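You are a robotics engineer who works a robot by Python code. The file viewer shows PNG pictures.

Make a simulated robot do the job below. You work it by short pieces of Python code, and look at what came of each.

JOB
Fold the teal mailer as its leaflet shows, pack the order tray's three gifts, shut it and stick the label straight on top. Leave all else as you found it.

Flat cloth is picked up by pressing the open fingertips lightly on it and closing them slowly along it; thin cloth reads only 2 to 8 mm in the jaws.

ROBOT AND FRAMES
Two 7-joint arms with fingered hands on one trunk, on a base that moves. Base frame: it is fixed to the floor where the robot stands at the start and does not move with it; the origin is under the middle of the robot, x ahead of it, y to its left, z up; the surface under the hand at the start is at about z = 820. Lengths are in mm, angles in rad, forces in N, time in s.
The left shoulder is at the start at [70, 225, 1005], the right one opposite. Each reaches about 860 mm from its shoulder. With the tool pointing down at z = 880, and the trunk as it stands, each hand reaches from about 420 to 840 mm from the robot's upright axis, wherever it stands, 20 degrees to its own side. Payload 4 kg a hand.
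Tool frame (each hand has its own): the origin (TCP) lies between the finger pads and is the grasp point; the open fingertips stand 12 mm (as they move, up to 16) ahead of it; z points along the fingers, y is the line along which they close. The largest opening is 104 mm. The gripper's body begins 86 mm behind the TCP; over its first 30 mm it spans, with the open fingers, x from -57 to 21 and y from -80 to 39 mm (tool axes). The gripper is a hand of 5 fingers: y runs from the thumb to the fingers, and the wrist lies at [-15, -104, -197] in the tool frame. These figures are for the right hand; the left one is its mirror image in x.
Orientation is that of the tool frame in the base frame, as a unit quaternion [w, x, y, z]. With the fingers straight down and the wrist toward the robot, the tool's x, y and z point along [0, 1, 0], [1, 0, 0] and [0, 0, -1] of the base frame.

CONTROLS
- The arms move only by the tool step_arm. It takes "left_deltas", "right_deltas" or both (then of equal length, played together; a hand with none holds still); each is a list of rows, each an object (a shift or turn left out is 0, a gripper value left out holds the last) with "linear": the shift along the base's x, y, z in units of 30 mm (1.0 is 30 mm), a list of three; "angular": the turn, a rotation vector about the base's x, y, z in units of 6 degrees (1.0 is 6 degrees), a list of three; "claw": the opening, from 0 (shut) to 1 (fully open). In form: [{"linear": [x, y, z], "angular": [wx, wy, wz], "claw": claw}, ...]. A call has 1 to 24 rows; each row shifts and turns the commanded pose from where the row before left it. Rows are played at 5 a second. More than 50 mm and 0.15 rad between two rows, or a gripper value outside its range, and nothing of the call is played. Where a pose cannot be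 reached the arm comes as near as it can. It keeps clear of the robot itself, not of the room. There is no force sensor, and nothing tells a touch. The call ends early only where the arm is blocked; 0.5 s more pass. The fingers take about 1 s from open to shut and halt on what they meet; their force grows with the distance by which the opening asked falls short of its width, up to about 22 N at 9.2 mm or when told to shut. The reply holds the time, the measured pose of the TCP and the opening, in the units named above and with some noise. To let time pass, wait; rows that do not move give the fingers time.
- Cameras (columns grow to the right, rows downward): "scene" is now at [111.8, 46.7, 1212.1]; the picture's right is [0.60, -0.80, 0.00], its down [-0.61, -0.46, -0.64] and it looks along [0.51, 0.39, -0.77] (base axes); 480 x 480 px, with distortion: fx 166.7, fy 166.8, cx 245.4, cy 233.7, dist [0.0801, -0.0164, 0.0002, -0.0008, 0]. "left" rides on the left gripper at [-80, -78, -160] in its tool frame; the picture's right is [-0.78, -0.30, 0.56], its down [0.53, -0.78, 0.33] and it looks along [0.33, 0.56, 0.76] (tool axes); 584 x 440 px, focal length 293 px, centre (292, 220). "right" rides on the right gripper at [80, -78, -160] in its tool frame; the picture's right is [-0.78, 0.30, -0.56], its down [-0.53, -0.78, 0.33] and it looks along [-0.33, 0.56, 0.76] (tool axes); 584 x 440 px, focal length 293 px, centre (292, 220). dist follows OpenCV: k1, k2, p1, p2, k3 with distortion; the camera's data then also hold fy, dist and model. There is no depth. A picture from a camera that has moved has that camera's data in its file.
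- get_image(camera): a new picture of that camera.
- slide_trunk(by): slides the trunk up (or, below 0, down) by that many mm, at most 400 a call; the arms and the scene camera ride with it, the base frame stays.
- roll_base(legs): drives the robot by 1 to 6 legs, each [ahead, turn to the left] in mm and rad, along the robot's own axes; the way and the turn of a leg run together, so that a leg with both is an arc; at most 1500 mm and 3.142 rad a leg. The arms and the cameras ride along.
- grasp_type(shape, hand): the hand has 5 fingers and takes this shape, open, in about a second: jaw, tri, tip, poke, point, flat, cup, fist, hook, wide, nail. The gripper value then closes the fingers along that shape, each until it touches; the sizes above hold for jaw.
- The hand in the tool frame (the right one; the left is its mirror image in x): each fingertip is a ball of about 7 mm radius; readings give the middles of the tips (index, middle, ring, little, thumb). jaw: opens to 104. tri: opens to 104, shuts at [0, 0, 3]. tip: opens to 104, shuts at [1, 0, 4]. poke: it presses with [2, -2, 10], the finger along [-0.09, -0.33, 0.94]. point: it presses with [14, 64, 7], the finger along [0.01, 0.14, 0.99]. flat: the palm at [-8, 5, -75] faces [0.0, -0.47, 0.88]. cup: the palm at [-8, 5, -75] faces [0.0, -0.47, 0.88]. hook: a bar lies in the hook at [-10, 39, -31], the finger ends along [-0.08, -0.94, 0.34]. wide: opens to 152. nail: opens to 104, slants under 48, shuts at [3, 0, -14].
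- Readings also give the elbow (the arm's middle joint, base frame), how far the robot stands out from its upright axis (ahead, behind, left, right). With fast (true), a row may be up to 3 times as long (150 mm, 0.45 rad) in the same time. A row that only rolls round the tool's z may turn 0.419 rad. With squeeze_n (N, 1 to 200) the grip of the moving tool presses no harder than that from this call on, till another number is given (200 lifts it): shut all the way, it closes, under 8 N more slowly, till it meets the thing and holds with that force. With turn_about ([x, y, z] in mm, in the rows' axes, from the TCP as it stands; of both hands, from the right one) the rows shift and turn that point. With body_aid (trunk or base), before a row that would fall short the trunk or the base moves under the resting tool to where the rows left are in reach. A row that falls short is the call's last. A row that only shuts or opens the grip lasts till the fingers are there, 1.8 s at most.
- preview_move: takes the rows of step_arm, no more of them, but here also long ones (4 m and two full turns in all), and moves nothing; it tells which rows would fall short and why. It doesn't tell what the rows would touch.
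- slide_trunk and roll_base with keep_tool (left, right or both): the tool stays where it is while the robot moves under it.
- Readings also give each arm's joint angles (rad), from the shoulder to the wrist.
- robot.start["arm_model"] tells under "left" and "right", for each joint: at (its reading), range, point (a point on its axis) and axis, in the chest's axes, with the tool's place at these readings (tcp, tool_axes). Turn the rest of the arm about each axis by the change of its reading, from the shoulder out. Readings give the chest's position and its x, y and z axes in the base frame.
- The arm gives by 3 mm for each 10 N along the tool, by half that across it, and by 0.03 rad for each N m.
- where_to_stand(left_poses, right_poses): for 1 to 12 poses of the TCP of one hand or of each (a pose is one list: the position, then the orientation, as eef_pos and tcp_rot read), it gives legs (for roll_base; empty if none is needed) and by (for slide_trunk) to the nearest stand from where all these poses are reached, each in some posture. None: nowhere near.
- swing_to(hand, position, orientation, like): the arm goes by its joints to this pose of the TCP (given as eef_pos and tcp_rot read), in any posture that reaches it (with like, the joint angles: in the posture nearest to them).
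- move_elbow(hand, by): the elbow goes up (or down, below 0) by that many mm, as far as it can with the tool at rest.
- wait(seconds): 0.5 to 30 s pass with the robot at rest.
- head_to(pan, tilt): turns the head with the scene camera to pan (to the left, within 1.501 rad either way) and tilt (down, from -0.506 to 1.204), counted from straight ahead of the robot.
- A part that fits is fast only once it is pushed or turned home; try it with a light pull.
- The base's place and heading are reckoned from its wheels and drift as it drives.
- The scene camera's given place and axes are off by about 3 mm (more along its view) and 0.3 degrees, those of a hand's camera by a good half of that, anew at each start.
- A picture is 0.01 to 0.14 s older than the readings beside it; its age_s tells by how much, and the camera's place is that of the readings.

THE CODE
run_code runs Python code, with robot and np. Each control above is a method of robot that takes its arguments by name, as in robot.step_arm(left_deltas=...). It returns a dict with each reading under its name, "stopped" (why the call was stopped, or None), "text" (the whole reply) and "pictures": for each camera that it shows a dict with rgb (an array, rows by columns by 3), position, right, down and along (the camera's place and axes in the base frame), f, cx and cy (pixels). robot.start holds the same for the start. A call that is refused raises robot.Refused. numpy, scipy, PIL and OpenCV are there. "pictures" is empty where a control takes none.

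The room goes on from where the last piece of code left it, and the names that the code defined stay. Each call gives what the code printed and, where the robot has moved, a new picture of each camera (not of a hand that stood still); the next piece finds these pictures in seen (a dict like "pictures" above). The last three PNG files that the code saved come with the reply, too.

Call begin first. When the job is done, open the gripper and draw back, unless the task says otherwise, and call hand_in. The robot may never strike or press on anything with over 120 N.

Request:
begin()

```text
The code runs in /workdir/runs/start0.
time_s: 0.0
left_eef_pos: [350.8, 484.6, 936.8]
left_tcp_rot: [0.0, 0.707, 0.707, 0.0]
left_grip_width: 103.6
left_shape: jaw
left_fingertips: [[-6.0, 57.8, 3.4], [10.7, 60.0, 4.3], [27.4, 60.4, -0.2], [42.7, 56.6, -19.2], [0.1, -58.6, 2.5]]
left_joint angles: [-0.091, 1.136, 0.984, 2.108, 1.389, -1.897, 0.175]
left_elbow: [67.9, 533.8, 882.5]
right_eef_pos: [498.0, 99.7, 1041.5]
right_tcp_rot: [0.0, 0.707, 0.707, -0.001]
right_grip_width: 103.6
right_shape: jaw
right_fingertips: [[5.1, 58.2, 2.9], [-10.5, 58.6, 3.3], [-27.7, 58.2, 0.1], [-43.0, 57.0, -19.4], [-0.1, -59.2, 2.4]]
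right_joint angles: [2.072, 0.031, -1.417, 1.449, -1.733, 1.7, -1.745]
right_elbow: [356.6, -216.7, 1166.7]
trunk travel left (down, up): [-500.0, 440.0]
robot x, y, heading: [-0.5, 0.6, 0.0]
stands out: [575.0, 270.0, 596.0, 308.0]
chest position: [0.9, 1.9, 1003.8]
chest axes: [[1.0, 0.0, -0.0001], [0.0, 1.0, -0.0002], [0.0001, 0.0002, 1.0]]
head pan, tilt: [0.644, 0.873]
at 0 s; pictures: scene, right, left
```

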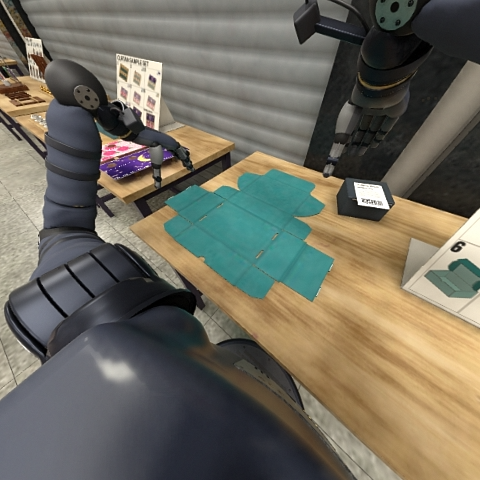

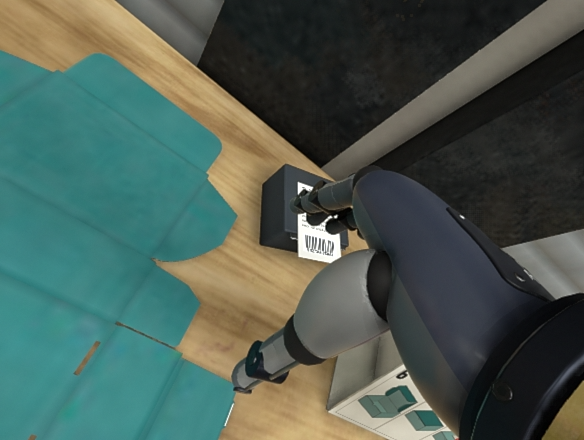

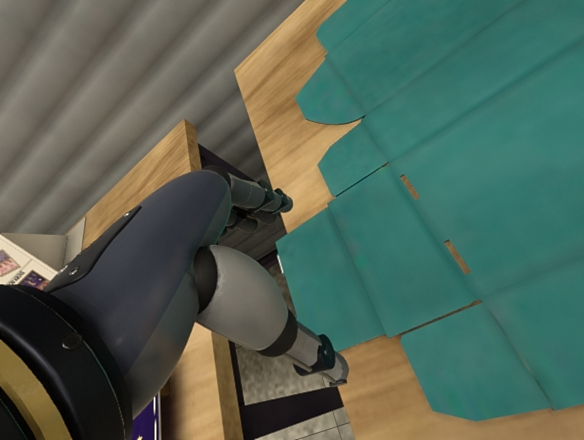

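```python
from PIL import Image
import cv2, json
print(robot.start.keys())
print(robot.start['arm_model'])
def save(p,name,scale=2):
    im=Image.fromarray(p['rgb'])
    im=im.resize((int(im.width*scale),int(im.height*scale)),Image.LANCZOS)
    im.save(name)
r=robot.head_to(pan=-0.3,tilt=0.8)
print(r['text'])
p=robot.get_image(camera='scene')
print(p.keys()); 
print({k:v for k,v in p['pictures']['scene'].items() if k!='rgb'})
save(p['pictures']['scene'],'a.png')
```

```text
dict_keys(['stopped', 'text', 'time_s', 'left_eef_pos', 'left_tcp_rot', 'left_grip_width', 'left_shape', 'left_fingertips', 'left_joint angles', 'left_elbow', 'right_eef_pos', 'right_tcp_rot', 'right_grip_width', 'right_shape', 'right_fingertips', 'right_joint angles', 'right_elbow', 'trunk travel left (down, up)', 'robot x, y, heading', 'stands out', 'chest position', 'chest axes', 'head pan, tilt', 'pictures', 'arm_model'])
{'left': {'at': [-0.09111, 1.13708, 0.98454, 2.10871, 1.38981, -1.89735, 0.17453], 'range': [[-1.15192, 2.96706], [-0.40143, 2.56563], [-2.56563, 2.56563], [0.03491, 2.51327], [-2.86234, 2.86234], [-2.00713, 2.00713], [-3.00197, 3.00197]], 'point': [[69.9, 154.8, 0.1], [69.9, 224.8, 0.1], [66.1, 314.6, -41.3], [69.7, 531.2, -123.9], [130.1, 534.1, -42.7], [246.4, 499.4, 129.6], [279.5, 499.4, 85.7]], 'axis': [[0.0, -1.0, -0.0002], [0.9959, 0.0, -0.0909], [0.0382, -0.9075, 0.4183], [0.7839, -0.2324, -0.5757], [-0.5517, 0.1645, -0.8176], [-0.139, -0.9848, -0.1043], [-0.6019, 0.0003, 0.7986]], 'slides': [False, False, False, False, False, False, False], 'tcp': [350.8, 484.3, -67.6], 'tool_axes': [[0.0003, 1.0, -0.0002], [1.0, -0.0003, 0.0001], [0.0001, -0.0002, -1.0]]}, 'right': {'at': [2.07223, 0.03054, -1.41721, 1.44793, -1.73329, 1.70013, -1.7455], 'range': [[-1.15192, 2.96706],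 [-0.40143, 2.56563], [-2.56563, 2.56563], [0.03491, 2.51327], [-2.86234, 2.86234], [-2.00713, 2.00713], [-3.00197, 3.00197]], 'point': [[69.9, -155.2, 0.0], [69.9, -225.2, 0.0], [156.6, -228.3, 47.6], [358.1, -215.6, 161.6], [381.7, -121.8, 191.3], [394.5, 84.1, 234.9], [427.6, 84.0, 190.9]], 'axis': [[0.0, -1.0, -0.0002], [0.4808, 0.0002, -0.8768], [0.8764, -0.0307, 0.4805], [-0.4792, -0.1532, 0.8642], [0.0608, 0.9765, 0.2068], [-0.7865, 0.1744, -0.5924], [0.6016, -0.0004, -0.7988]], 'slides': [False, False, False, False, False, False, False], 'tcp': [498.9, 99.0, 37.6], 'tool_axes': [[0.0008, 1.0, 0.0001], [1.0, -0.0008, -0.0003], [-0.0003, 0.0001, -1.0]]}}
time_s: 1.6
left_eef_pos: [350.8, 484.6, 936.8]
left_tcp_rot: [0.0, 0.707, 0.707, 0.0]
left_grip_width: 103.6
left_shape: jaw
left_fingertips: [[-6.0, 57.8, 3.4], [10.7, 60.0, 4.3], [27.4, 60.4, -0.2], [42.7, 56.6, -19.2], [0.1, -58.6, 2.5]]
left_joint angles: [-0.091, 1.136, 0.984, 2.108, 1.389, -1.897, 0.175]
left_elbow: [67.9, 533.8, 882.5]
right_eef_pos: [498.0, 99.7, 1041.5]
right_tcp_rot: [0.0, 0.707, 0.707, -0.001]
right_grip_width: 103.6
right_shape: jaw
right_fingertips: [[5.1, 58.2, 2.9], [-10.5, 58.6, 3.3], [-27.7, 58.2, 0.1], [-43.0, 57.0, -19.4], [-0.1, -59.2, 2.4]]
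right_joint angles: [2.072, 0.031, -1.417, 1.449, -1.733, 1.7, -1.745]
right_elbow: [356.6, -216.7, 1166.7]
trunk travel left (down, up): [-500.0, 440.0]
robot x, y, heading: [-0.5, 0.6, 0.0]
stands out: [575.0, 270.0, 596.0, 308.0]
chest position: [0.9, 1.9, 1003.8]
chest axes: [[1.0, 0.0, -0.0001], [0.0, 1.0, -0.0002], [0.0001, 0.0002, 1.0]]
head pan, tilt: [-0.298, 0.798]
dict_keys(['stopped', 'text', 'taken', 'pictures'])
{'position': array([ 127.3,  -23.2, 1218. ]), 'right': array([-2.943e-01, -9.557e-01,  3.000e-04]), 'down': array([-0.6842,  0.2105, -0.6982]), 'along': array([ 0.6673, -0.2056, -0.7159]), 'f': 166.7, 'cx': 245.4, 'cy': 233.7, 'fy': 166.8, 'dist': array([ 0.0801, -0.0164,  0.0002, -0.0008,  0.    ]), 'model': 'radial', 'age_s': 0.043}
at 2 s; pictures: scene, a.png
```

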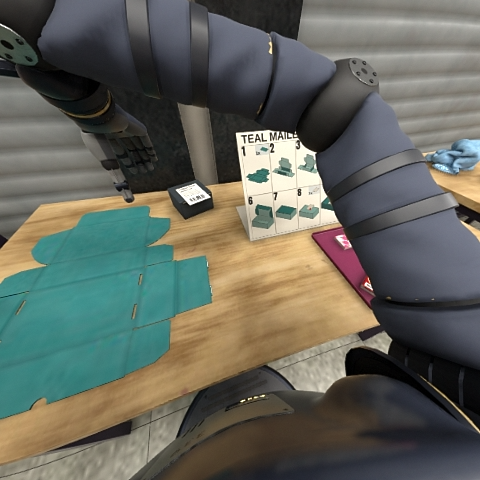

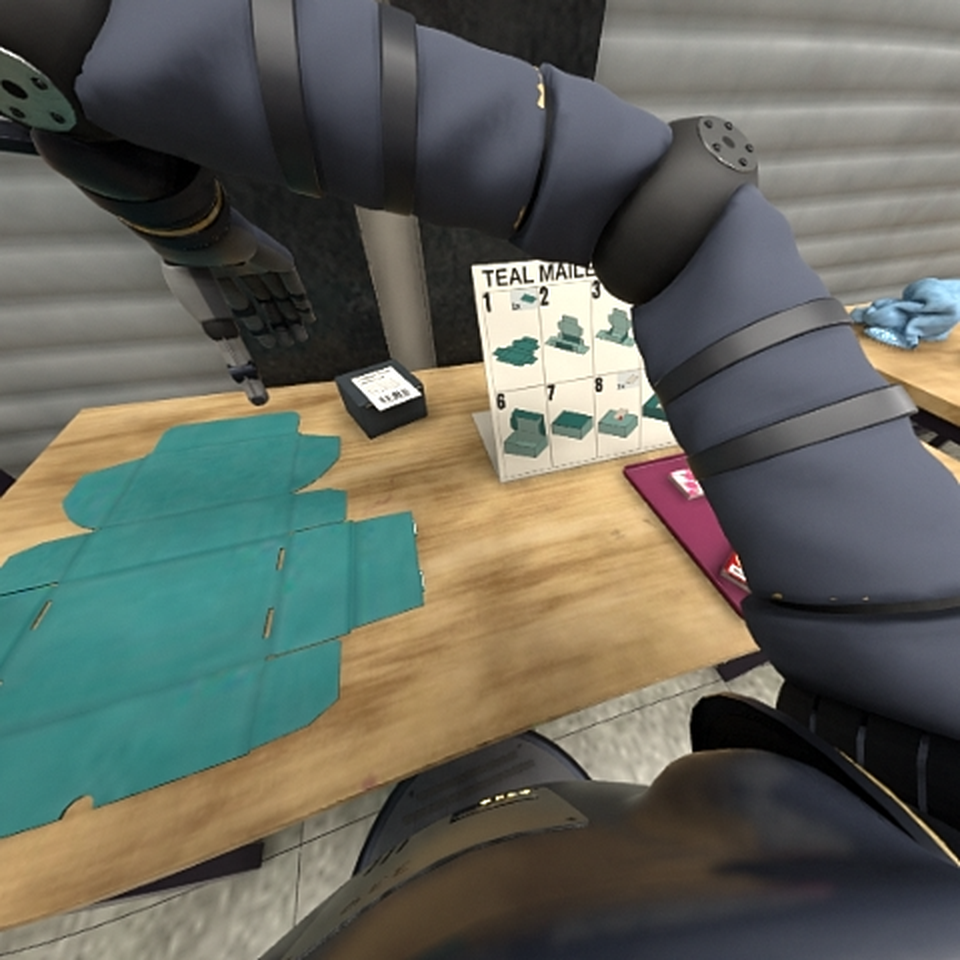

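```python
from scipy.spatial.transform import Rotation as Rot
def ray(p,u,v):
    f=p['f']; fy=p.get('fy',f)
    if 'dist' in p and p['dist'] is not None:
        K=np.array([[f,0,p['cx']],[0,fy,p['cy']],[0,0,1.]])
        xy=cv2.undistortPointsIter(np.array([[[u,v]]],float),K,np.array(p['dist']),None,None,(cv2.TERM_CRITERIA_COUNT|cv2.TERM_CRITERIA_EPS,100,1e-9))[0,0]
    else: xy=[(u-p['cx'])/f,(v-p['cy'])/fy]
    d=np.array(p['along'])+xy[0]*np.array(p['right'])+xy[1]*np.array(p['down'])
    return np.array(p['position'],float),d/np.linalg.norm(d)
def onz(p,u,v,z=820):
    o,d=ray(p,u,v); return o+d*(z-o[2])/d[2]
def proj(p,P):
    P=np.asarray(P,float); q=P-np.array(p['position'])
    zz=q@np.array(p['along']); zz=np.where(zz>1e-3,zz,1e-3)
    x=q@np.array(p['right'])/zz; y=q@np.array(p['down'])/zz
    if 'dist' in p and p['dist'] is not None:
        k1,k2,p1,p2,k3=p['dist']; r2=x*x+y*y
        bad=r2>4.2
        c=1+k1*r2+k2*r2**2+k3*r2**3
        x,y=x*c+2*p1*x*y+p2*(r2+2*x*x), y*c+p1*(r2+2*y*y)+2*p2*x*y
        x=np.where(bad,1e3,x)
    return np.stack([p['cx']+p['f']*x,p['cy']+p.get('fy',p['f'])*y],-1)
def tri(obs):
    A=np.zeros((3,3));b=np.zeros(3);rs=[]
    for p,u,v in obs:
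        o,d=ray(p,u,v);M=np.eye(3)-np.outer(d,d);A+=M;b+=M@o;rs.append((o,M))
    X=np.linalg.solve(A,b)
    return X,[round(float(np.linalg.norm(M@(X-o))),1) for o,M in rs]
def ortho(p,name,x0=150,x1=750,y0=-100,y1=600,z=820,s=1.5,grid=50):
    # up = +x, left = +y
    H=int((x1-x0)*s);W=int((y1-y0)*s)
    X=x1-(np.arange(H)+.5)/s;Y=y1-(np.arange(W)+.5)/s
    XX,YY=np.meshgrid(X,Y,indexing='ij')
    uv=proj(p,np.stack([XX,YY,np.full_like(XX,z)],-1)).astype(np.float32)
    im=cv2.remap(p['rgb'],uv[...,0],uv[...,1],cv2.INTER_CUBIC).copy()
    if grid:
        ov=im.copy()
        for x in range(int(np.ceil(x0/grid))*grid,int(x1)+1,grid):
            r=int((x1-x)*s);cv2.line(ov,(0,r),(W,r),(255,255,0),1)
        for y in range(int(np.ceil(y0/grid))*grid,int(y1)+1,grid):
            c=int((y1-y)*s);cv2.line(ov,(c,0),(c,H),(255,255,0),1)
        im=cv2.addWeighted(ov,0.35,im,0.65,0)
        for x in range(int(np.ceil(x0/grid))*grid,int(x1)+1,grid):
            r=int((x1-x)*s);cv2.putText(im,str(x),(2,r-2),0,0.4,(255,0,0),1)
        for y in range(int(np.ceil(y0/grid))*grid,int(y1)+1,grid):
            c=int((y1-y)*s);cv2.putText(im,str(y),(c+2,12),0,0.4,(255,0,0),1)
    if name: Image.fromarray(im).save(name)
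    return im
def pic(c): return robot.get_image(camera=c)['pictures'][c]
S0=robot.start['pictures']['scene'];R0=robot.start['pictures']['right'];L0=robot.start['pictures']['left']
S1=p['pictures']['scene']
ortho(S0,'a.png',150,800,-200,600,s=1.2)
ortho(S1,'b.png',100,800,-600,500,s=1)
ortho(L0,'c.png',150,750,100,600,s=1.5)
```

```text
at 2 s; pictures: a.png, b.png, c.png
```

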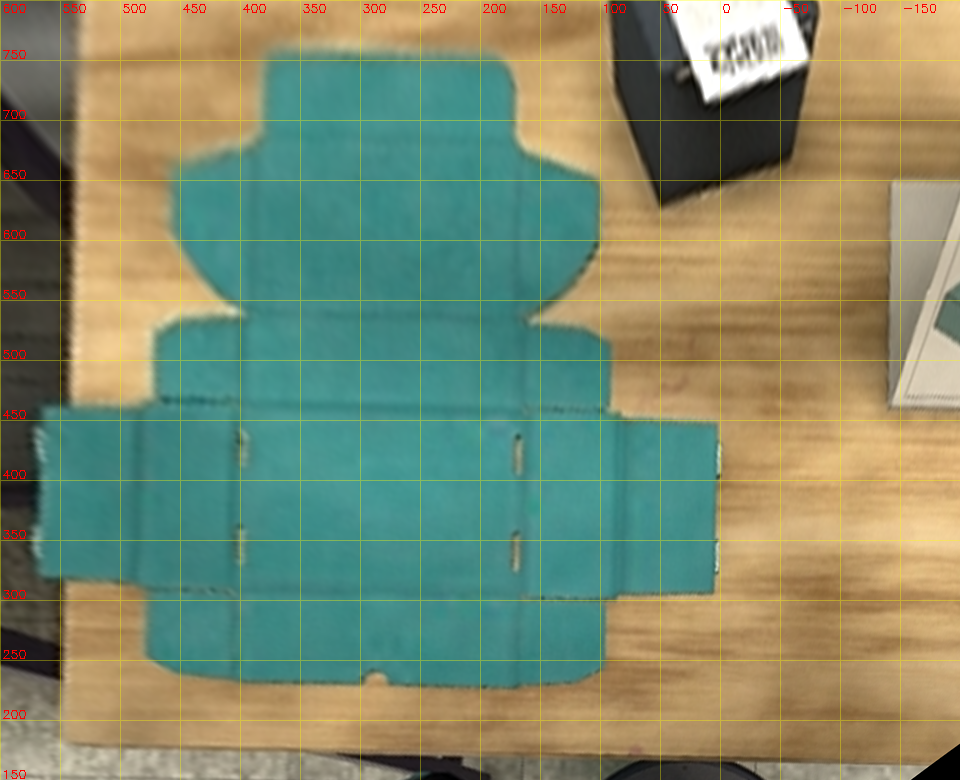

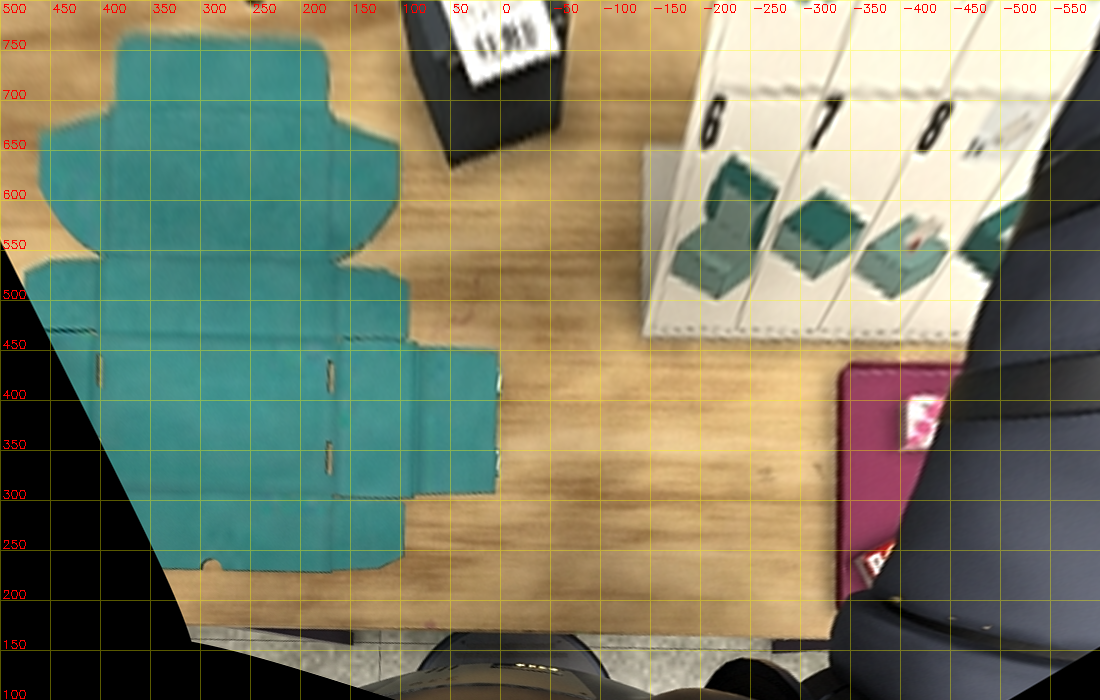

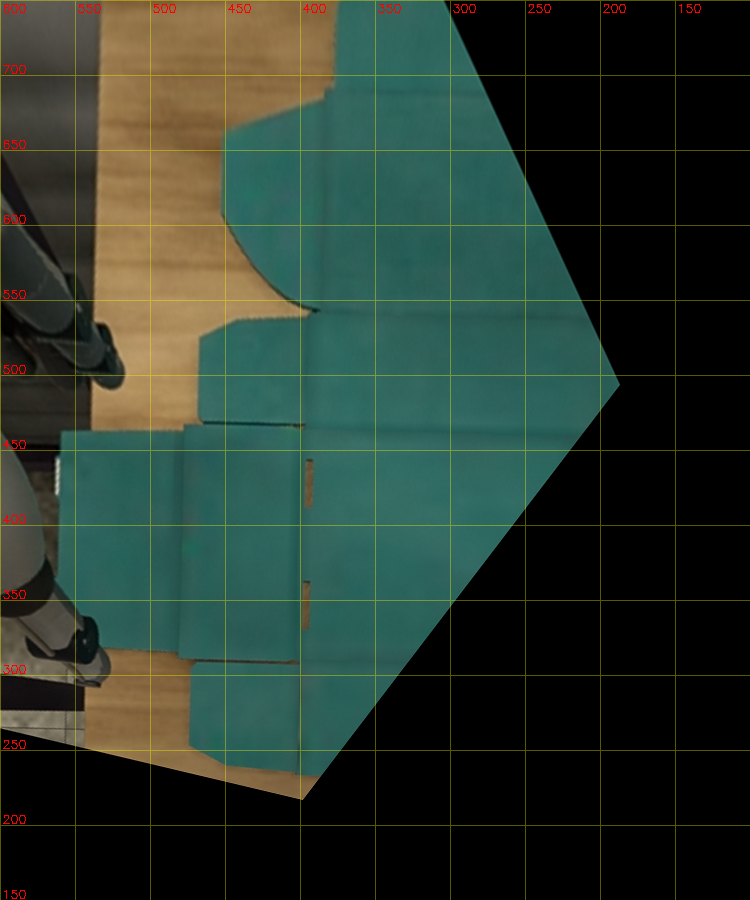

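```python
o,d=ray(S1,236,132); print(o+d*(-143-o[1])/d[1])
ST={}
def upd(r):
    for k,v in r.items():
        if k not in('pictures','text'): ST[k]=v
    return r
upd(robot.start); upd(r)
def q2R(q): return Rot.from_quat([q[1],q[2],q[3],q[0]]).as_matrix()
def R2q(R):
    q=Rot.from_matrix(R).as_quat(); return [float(q[3]),float(q[0]),float(q[1]),float(q[2])]
def pose(h): return np.array(ST[h+'_eef_pos'],float),q2R(ST[h+'_tcp_rot'])
RD=np.array([[0,1,0],[1,0,0],[0,0,-1.]])
def rx(a): return Rot.from_euler('x',a,degrees=True).as_matrix()
def ry(a): return Rot.from_euler('y',a,degrees=True).as_matrix()
def rz(a): return Rot.from_euler('z',a,degrees=True).as_matrix()
def mkrows(P0,R0,wps,step=30,astep=7.5):
    rows=[]
    for w in wps:
        P1=P0 if w[0] is None else np.array(w[0],float); R1=R0 if (len(w)<2 or w[1] is None) else w[1]
        c=w[2] if len(w)>2 else None
        rv=Rot.from_matrix(R1@R0.T).as_rotvec()
        n=max(1,int(np.ceil(max(np.linalg.norm(P1-P0)/step,np.degrees(np.linalg.norm(rv))/astep)-1e-6)))
        for i in range(n):
            row={'linear':[float(x) for x in (P1-P0)/n/30],'angular':[float(x) for x in np.degrees(rv)/n/6]}
            if c is not None: row['claw']=float(c)
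            rows.append(row)
        P0,R0=P1,R1
    return rows,P0,R0
def show(h):
    P,R=pose(h); print(h,'P',P.round(1),'y',R[:,1].round(2),'z',R[:,2].round(2),'w',ST[h+'_grip_width'],'q',np.round(ST[h+'_joint angles'],2),'el',ST[h+'_elbow'])
def prev(h,wps,step=45):
    P0,R0=pose(h); rows,_,_=mkrows(P0,R0,wps,step,8)
    if len(rows)>24: rows,_,_=mkrows(P0,R0,wps,150,25)
    r=robot.preview_move(**{h+'_deltas':rows}); return r
r=prev('right',[([350,0,1100],RD),([300,-250,1100],RD)])
print(r)
```

```text
[ 596.26360927 -143.         1088.45653336]
{'stopped': None, 'text': 'every row is in reach\nright fingertips at the last pose, as now bent (base frame): [[359.0, -244.0, 1098.0], [360.0, -261.0, 1097.0], [360.0, -278.0, 1101.0], [358.0, -293.0, 1120.0], [242.0, -250.0, 1099.0]]', 'every row is in reach': '', 'right fingertips at the last pose, as now bent (base frame)': [[359.0, -244.0, 1098.0], [360.0, -261.0, 1097.0], [360.0, -278.0, 1101.0], [358.0, -293.0, 1120.0], [242.0, -250.0, 1099.0]], 'pictures': {}}
at 2 s; pictures: scene
```

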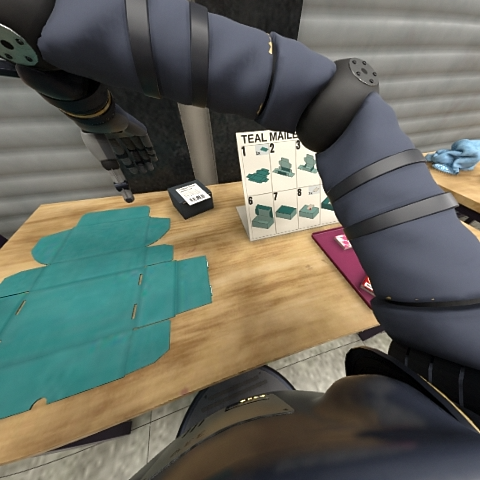

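```python
CMD={'left':None,'right':None}
def play(h,rows,**kw):
    r=None
    for i in range(0,len(rows),24):
        r=upd(robot.step_arm(**{h+'_deltas':rows[i:i+24]},**kw))
        if r['stopped']: print('STOPPED',r['stopped']); break
    return r
def go(h,wps,step=30,astep=7.5,**kw):
    P0,R0=pose(h)
    rows,P1,R1=mkrows(P0,R0,wps,step,astep)
    r=play(h,rows,**kw)
    P,R=pose(h)
    e=np.linalg.norm(P-P1); ea=np.degrees(Rot.from_matrix(R@R1.T).magnitude())
    print(h,'at',P.round(1),'err',(P-P1).round(1),round(ea,1),'w',ST[h+'_grip_width'],'t',ST['time_s'])
    return r
r=go('right',[([400,0,1080],RD),([380,-330,1060],RD)],step=40)
print(r['text']); print(r['pictures'].keys())
```

```text
right at [ 378.  -330.7 1059.7] err [-2.  -0.7 -0.3] 0.1 w 104.0 t 4.7
time_s: 4.7
left_eef_pos: [350.7, 484.2, 937.3]
left_tcp_rot: [0.0, 0.707, 0.707, 0.0]
left_grip_width: 103.6
left_shape: jaw
left_fingertips: [[-6.0, 57.8, 3.4], [10.7, 60.0, 4.3], [27.4, 60.4, -0.2], [42.7, 56.6, -19.2], [0.1, -58.6, 2.5]]
left_joint angles: [-0.089, 1.14, 0.984, 2.107, 1.393, -1.899, 0.176]
left_elbow: [67.9, 533.8, 882.5]
right_eef_pos: [378.0, -330.7, 1059.7]
right_tcp_rot: [-0.001, 0.707, 0.707, 0.0]
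right_grip_width: 104.0
right_shape: jaw
right_fingertips: [[5.1, 58.2, 2.9], [-10.5, 58.6, 3.3], [-27.7, 58.2, 0.1], [-43.0, 57.0, -19.4], [-0.1, -59.2, 2.4]]
right_joint angles: [2.162, 1.354, -1.237, 2.122, -1.429, 1.813, -2.358]
right_elbow: [143.8, -544.1, 1060.0]
right joints allow a turn about the tool's z of: [1.92, -0.524]
trunk travel left (down, up): [-500.0, 440.0]
robot x, y, heading: [-0.5, 0.6, 0.0]
stands out: [456.0, 270.0, 596.0, 614.0]
chest position: [0.3, 0.4, 1004.4]
chest axes: [[1.0, 0.0, 0.0], [0.0, 1.0, 0.0002], [0.0, -0.0002, 1.0]]
head pan, tilt: [-0.298, 0.798]
dict_keys([])
at 5 s; pictures: scene, right
```

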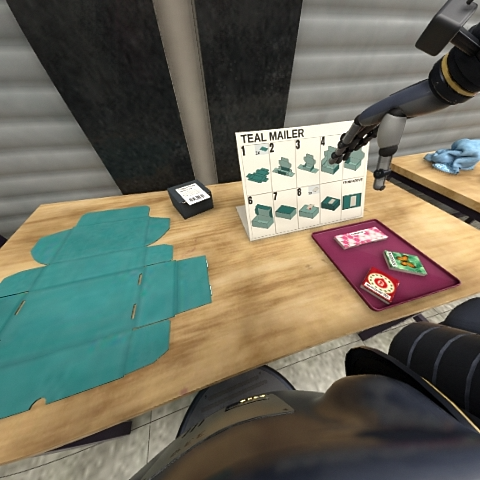

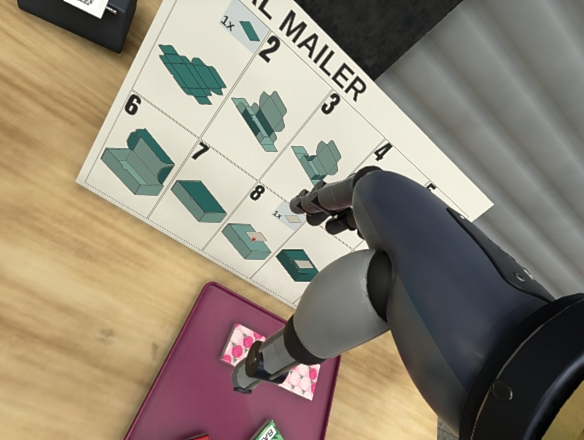

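```python
S2=seen['scene'];R1=seen['right']
BL=onz(S2,248,240);BR=onz(S2,367,217);print(BL,BR)
TR,e=tri([(S2,371,120),(R1,493,207)]);print(TR,e)
BL2,e=tri([(S2,248,240),(R1,77,182)]);print(BL2,e)
def plane_img(p,O,U,V,u0,u1,v0,v1,s):
    uu=u0+(np.arange(int((u1-u0)*s))+.5)/s; vv=v1-(np.arange(int((v1-v0)*s))+.5)/s
    P=O[None,None]+uu[None,:,None]*U[None,None]+vv[:,None,None]*V[None,None]
    uv=proj(p,P).astype(np.float32)
    return cv2.remap(p['rgb'],uv[...,0],uv[...,1],cv2.INTER_CUBIC)
LU=(BR-BL)/np.linalg.norm(BR-BL); LV=TR-BR; LV-=LU*(LV@LU); print(np.linalg.norm(LV),np.linalg.norm(BR-BL)); LV/=np.linalg.norm(LV)
go('right',[([450,-330,1010],RD)])
R2=pic('right')
Image.fromarray(plane_img(R2,BL,LU,LV,-10,350,-10,310,3.5)).save('a.png')
go('right',[([445,-490,1010],RD)])
R3=pic('right')
Image.fromarray(plane_img(R3,BL,LU,LV,100,480,-10,310,3.5)).save('b.png')
```

```text
[ 467.91545624 -137.35184556  820.        ] [ 449.3294152  -574.74358507  820.        ]
[ 645.48305472 -613.46387011 1063.51063679] [0.1, 0.1]
[ 460.84143958 -137.92174031  823.78413832] [3.6, 3.6]
313.61018444128024 437.78644875506484
right at [ 453.6 -329.4 1009.2] err [ 3.6  0.6 -0.8] 0.2 w 104.0 t 5.8
right at [ 444.5 -491.2 1012.3] err [-0.5 -1.2  2.3] 0.4 w 104.0 t 7.4
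at 7 s; pictures: scene, right, a.png, b.png
```

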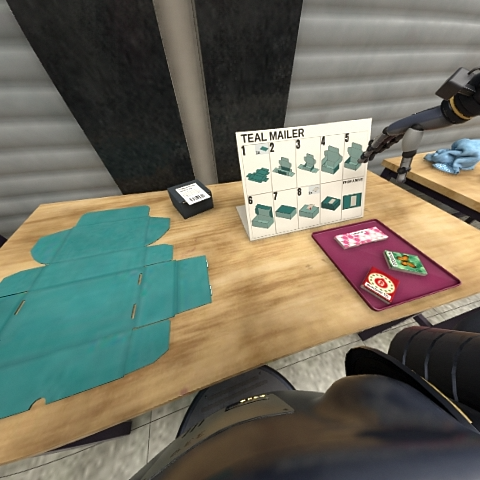

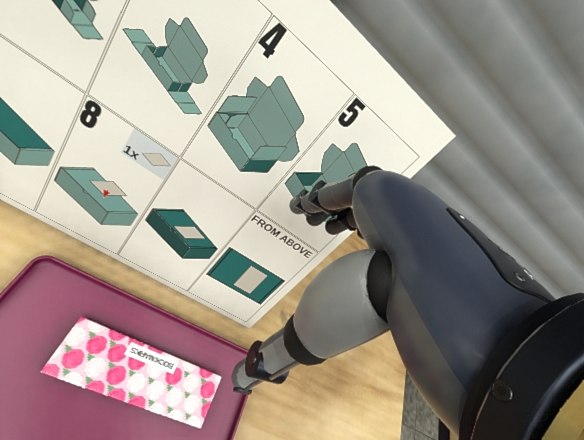

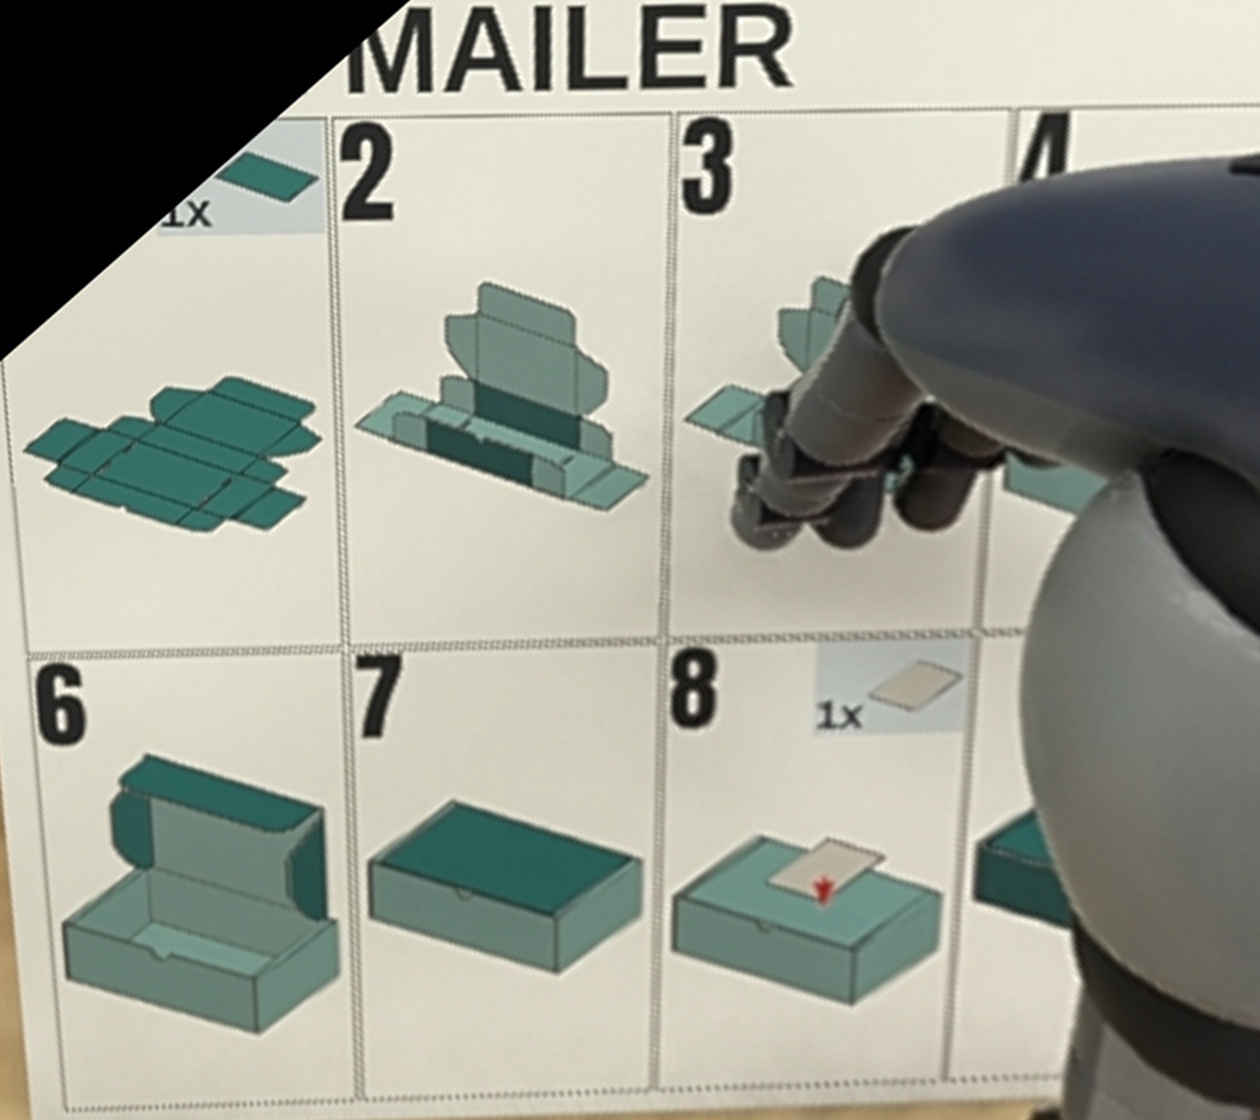

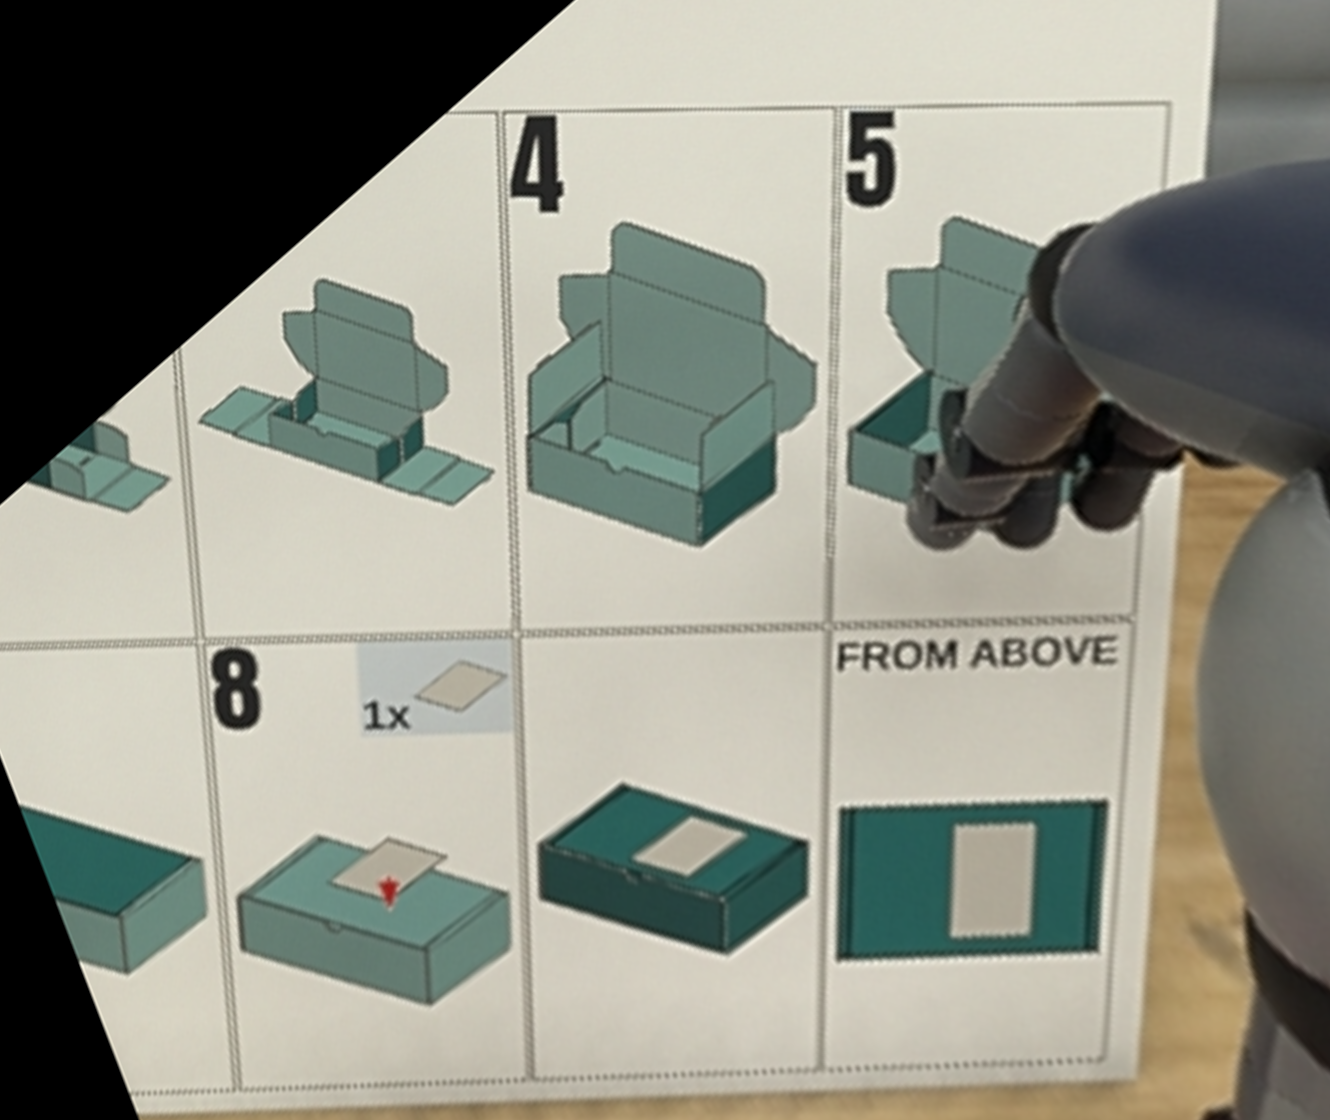

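```python
go('right',[([430,-570,1010],RD)])
R4=pic('right')
Image.fromarray(plane_img(R4,BL,LU,LV,220,480,-10,310,3.5)).save('a.png')
go('right',[([260,-590,1010],RD)])
R5=pic('right')
ortho(R5,'b.png',150,480,-650,-300,z=835,s=2.5)
ortho(S2,'c.png',150,480,-650,-300,z=835,s=2.5)
```

```text
right at [ 439.6 -520.7 1012.1] err [ 9.6 49.3  2.1] 0.6 w 104.0 t 8.2
right at [ 428.3 -523.5 1011.2] err [168.3  66.5   1.2] 0.7 w 104.0 t 8.8
at 9 s; pictures: scene, right, a.png, b.png, c.png
```

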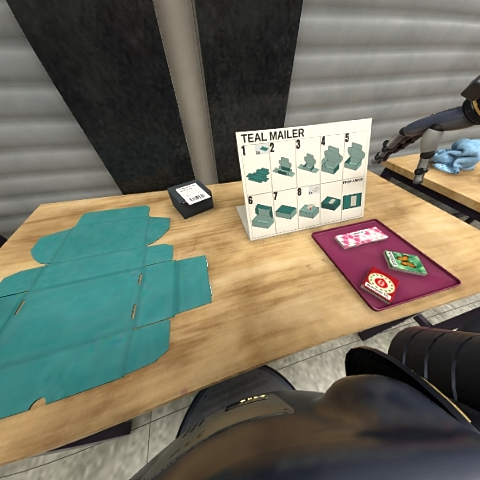

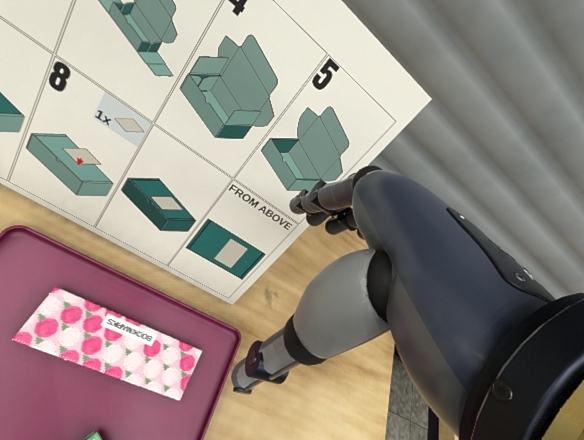

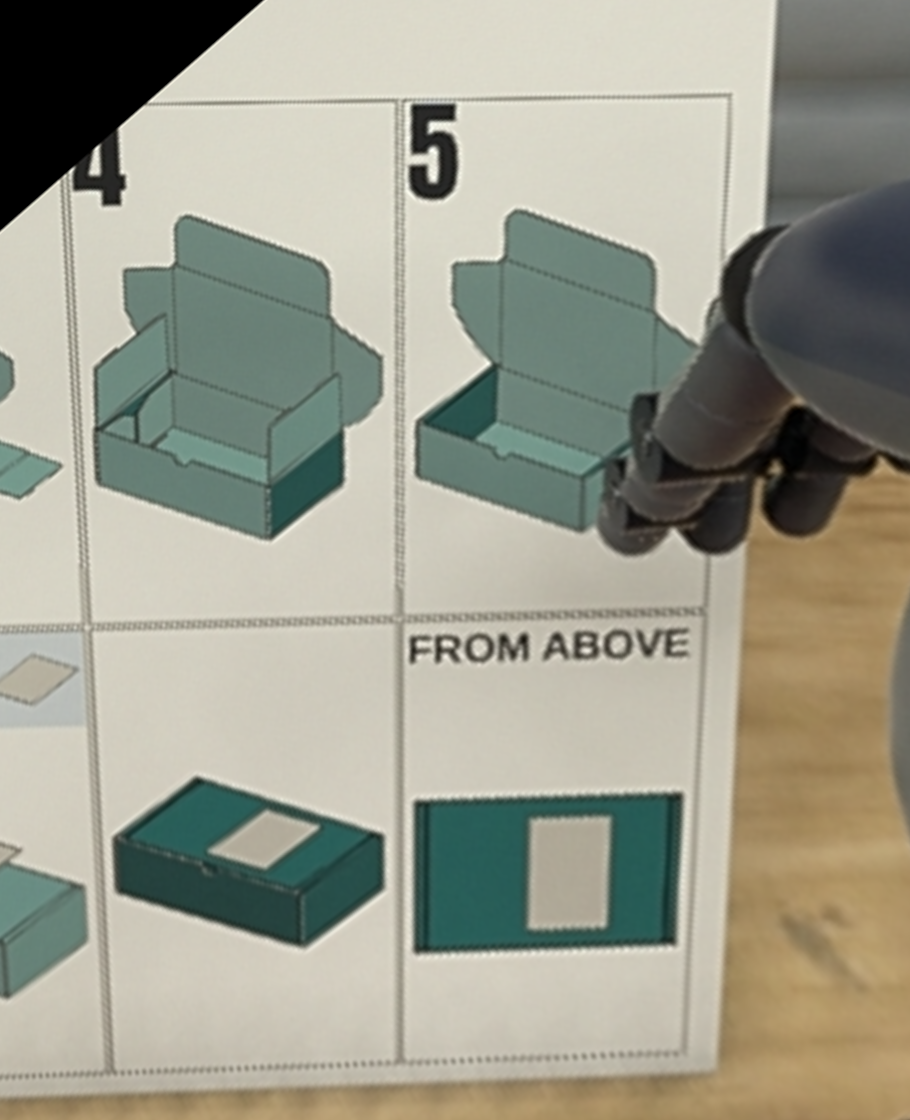

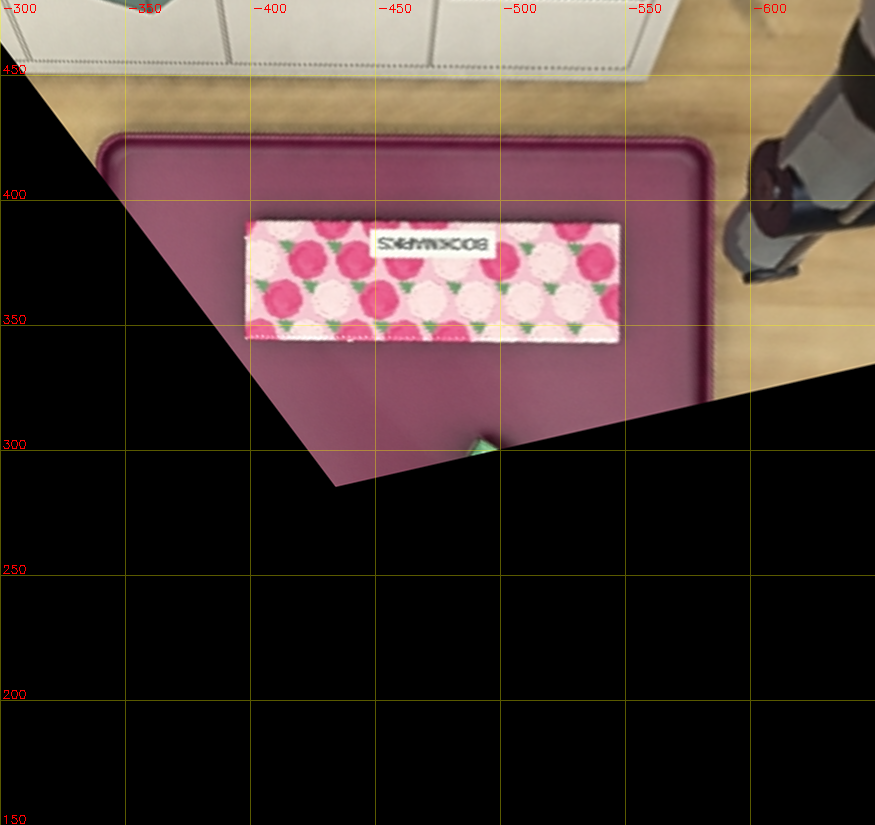

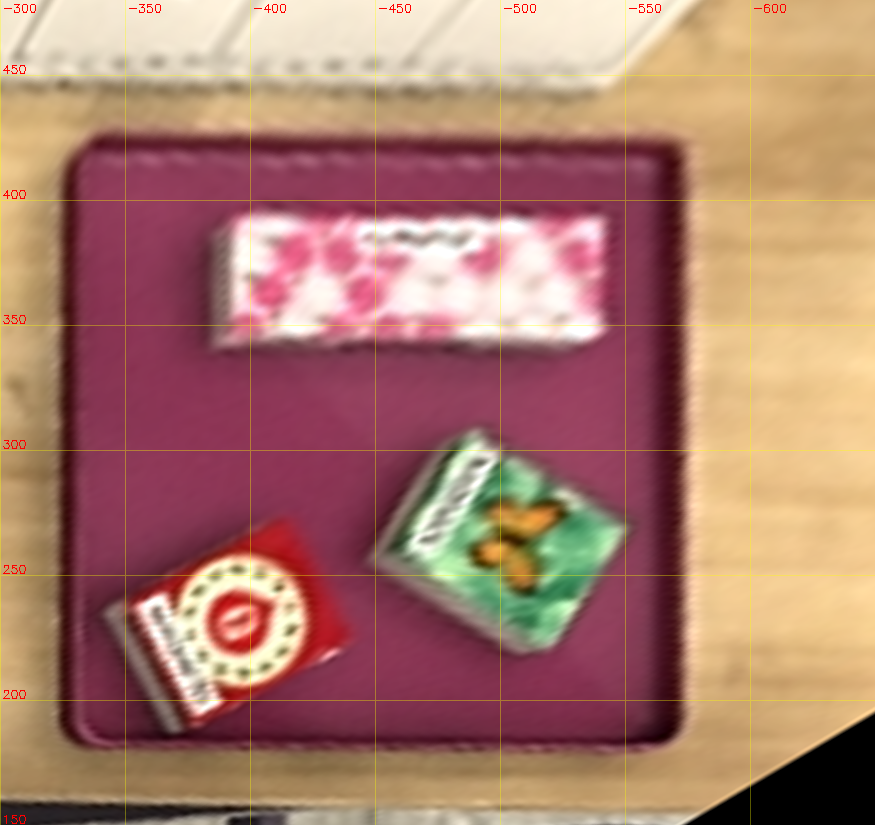

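```python
KNOWN=('time_s','left_','right_','trunk travel','robot x','stands out','chest ','head pan','right joints allow','left joints allow')
def extra(r):
    return [l for l in r['text'].split('\n') if not l.startswith(KNOWN)]
def play(h,rows,**kw):
    r=None
    for i in range(0,len(rows),24):
        r=upd(robot.step_arm(**{h+'_deltas':rows[i:i+24]},**kw))
        ex=extra(r)
        if ex: print('NOTE',ex)
        if r['stopped'] or any('short' in l for l in ex): print('STOPPED',r['stopped']); break
    return r
print(prev('right',[([260,-590,1010],RD)])['text'])
show('right')
go('right',[([420,-300,1040],RD)])
upd(robot.head_to(pan=1.5,tilt=0.7)); A=pic('scene'); save(A,'a.png')
upd(robot.head_to(pan=-1.5,tilt=0.7)); B=pic('scene'); save(B,'b.png')
upd(robot.head_to(pan=0.4,tilt=0.9))
```

```text
right hand would fall short: row 1, 2, 3, 4, 5 (row 1: joint 7 at its end (1 is at the shoulder); short by 25.0 mm and 0.0 rad; another posture of the arm reaches the last pose; with body_aid the robot looks for a place from which the rows are in reach)
right fingertips at the last pose, as now bent (base frame): [[319.0, -583.0, 1006.0], [320.0, -600.0, 1005.0], [320.0, -617.0, 1009.0], [318.0, -632.0, 1028.0], [202.0, -589.0, 1008.0]]
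right P [ 428.3 -523.5 1011.2] y [ 1.   -0.01  0.01] z [ 0.01 -0.   -1.  ] w 104.0 q [ 1.97  1.58 -1.3   1.7  -1.57  1.6  -3.01] el [81.1, -556.3, 1014.1]
right at [ 420.7 -299.7 1039.2] err [ 0.7  0.3 -0.8] 0.1 w 104.0 t 10.9
at 18 s; pictures: scene, right, a.png, b.png
```

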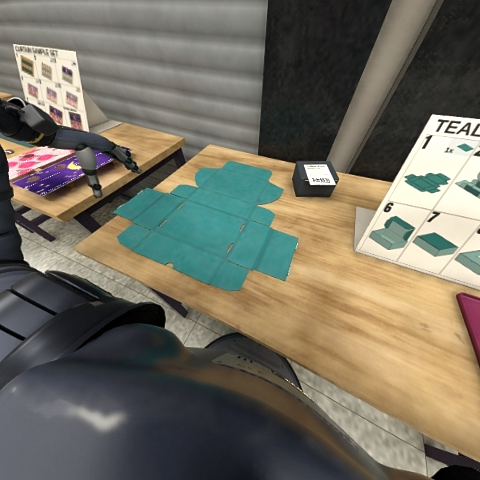

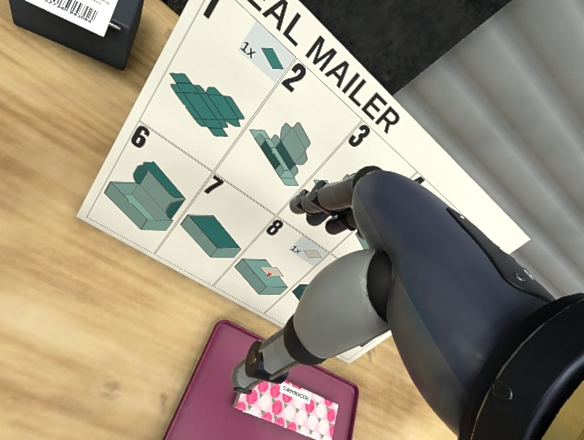

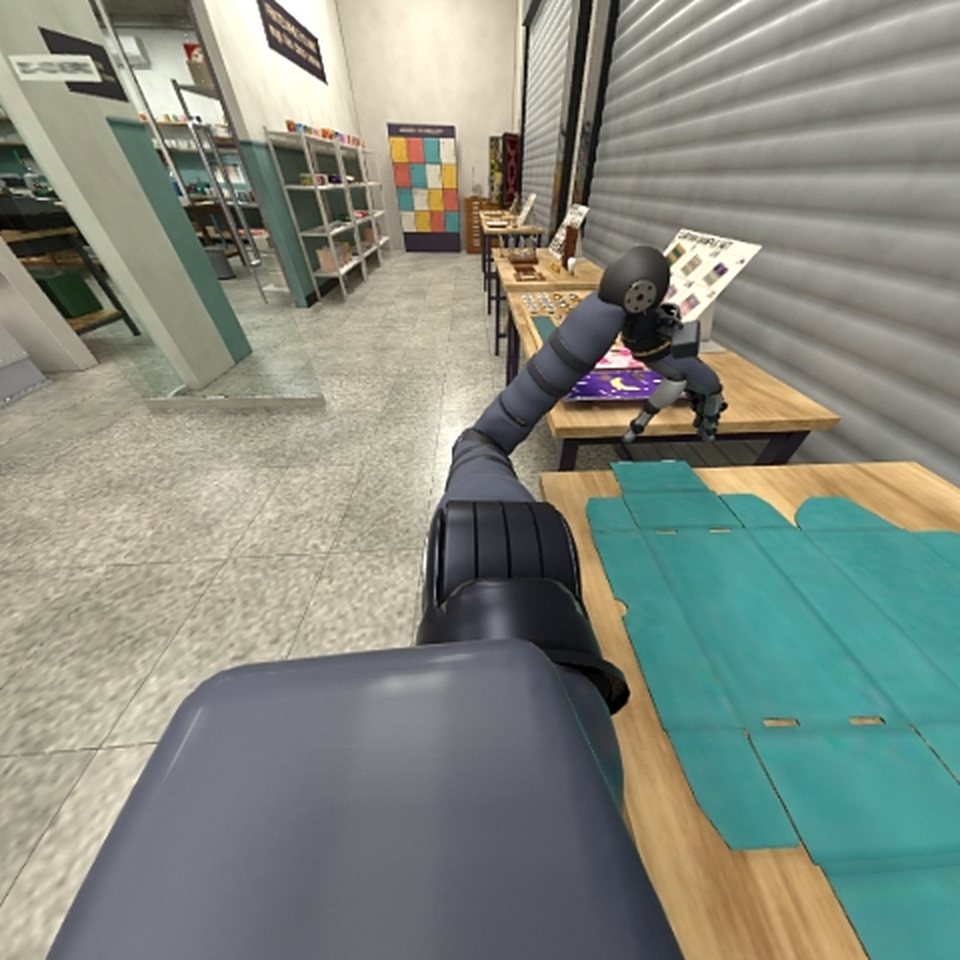

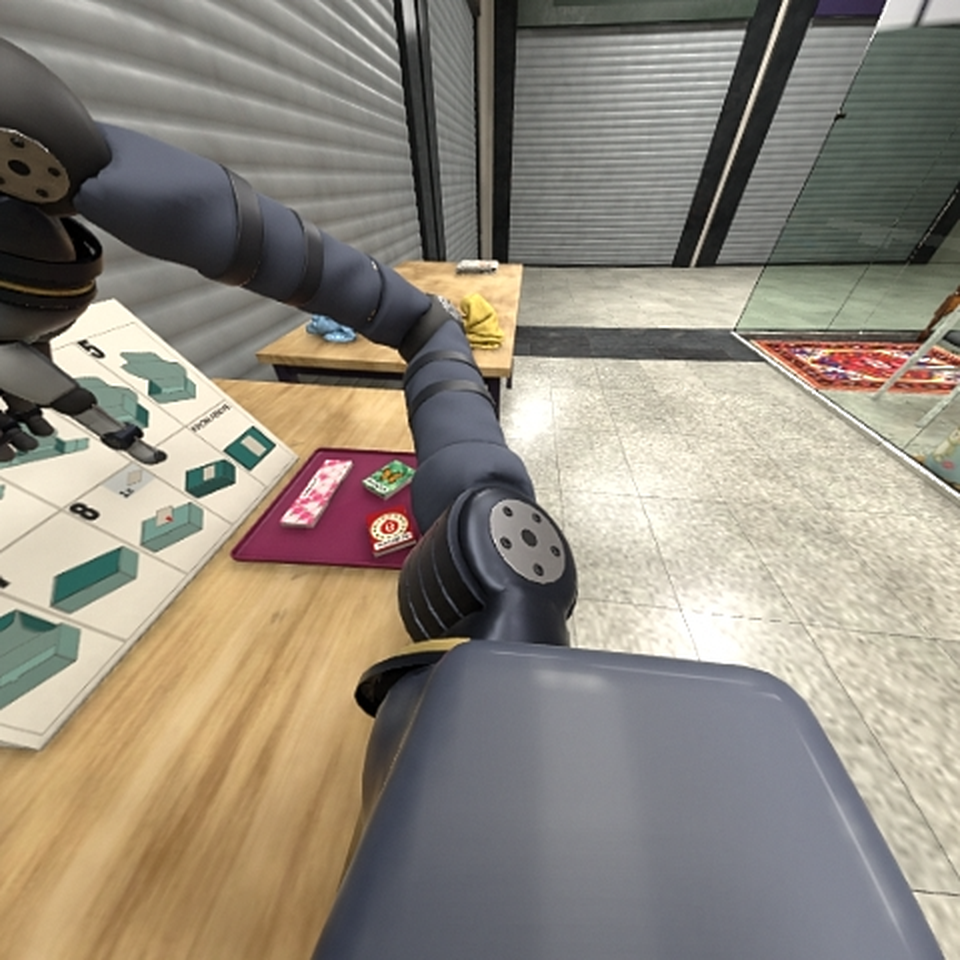

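```python
import time
AM=robot.start['arm_model']
def rot_axis(a,t):
    x,y,z=a;c=np.cos(t);s=np.sin(t);C=1-c
    return np.array([[c+x*x*C,x*y*C-z*s,x*z*C+y*s],[y*x*C+z*s,c+y*y*C,y*z*C-x*s],[z*x*C-y*s,z*y*C+x*s,c+z*z*C]])
MM={h:dict(at=np.array(AM[h]['at']),pt=np.array(AM[h]['point']),ax=np.array([np.array(a)/np.linalg.norm(a) for a in AM[h]['axis']]),rg=np.array(AM[h]['range']),tcp=np.array(AM[h]['tcp']),R=np.array(AM[h]['tool_axes']).T) for h in('left','right')}
def fk(h,q,full=False):
    m=MM[h];R=np.eye(3);t=np.zeros(3);pts=[];axs=[]
    for i in range(7):
        pts.append(R@m['pt'][i]+t);axs.append(R@m['ax'][i])
        Ri=rot_axis(m['ax'][i],q[i]-m['at'][i]);t=R@(m['pt'][i]-Ri@m['pt'][i])+t;R=R@Ri
    P=R@m['tcp']+t;Rt=R@m['R']
    return (P,Rt,np.array(pts),np.array(axs)) if full else (P,Rt)
def chest():
    return np.array(ST['chest position'],float),np.array(ST['chest axes'],float).T
c,C=chest();P,R=fk('right',ST['right_joint angles']);print(c+C@P,ST['right_eef_pos'])
go('right',[([420,-150,1040],RD),([600,-90,1000],RD)])
R6=pic('right');save(R6,'a.png')
go('right',[([560,-10,980],RD)])
R7=pic('right');save(R7,'b.png')
go('right',[([380,60,960],RD)])
R8=pic('right');save(R8,'c.png')
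```

```text
[ 421.28833961 -299.52560732 1037.893993  ] [420.9, -299.6, 1039.2]
right at [ 600.8  -89.  1000.7] err [0.8 1.  0.7] 0.2 w 104.0 t 21.3
right at [559.6 -10.7 979.7] err [-0.4 -0.7 -0.3] 0.1 w 104.0 t 22.6
right at [379.8  58.9 959.6] err [-0.2 -1.1 -0.4] 0.2 w 104.0 t 24.4
at 24 s; pictures: scene, right, a.png, b.png, c.png
```

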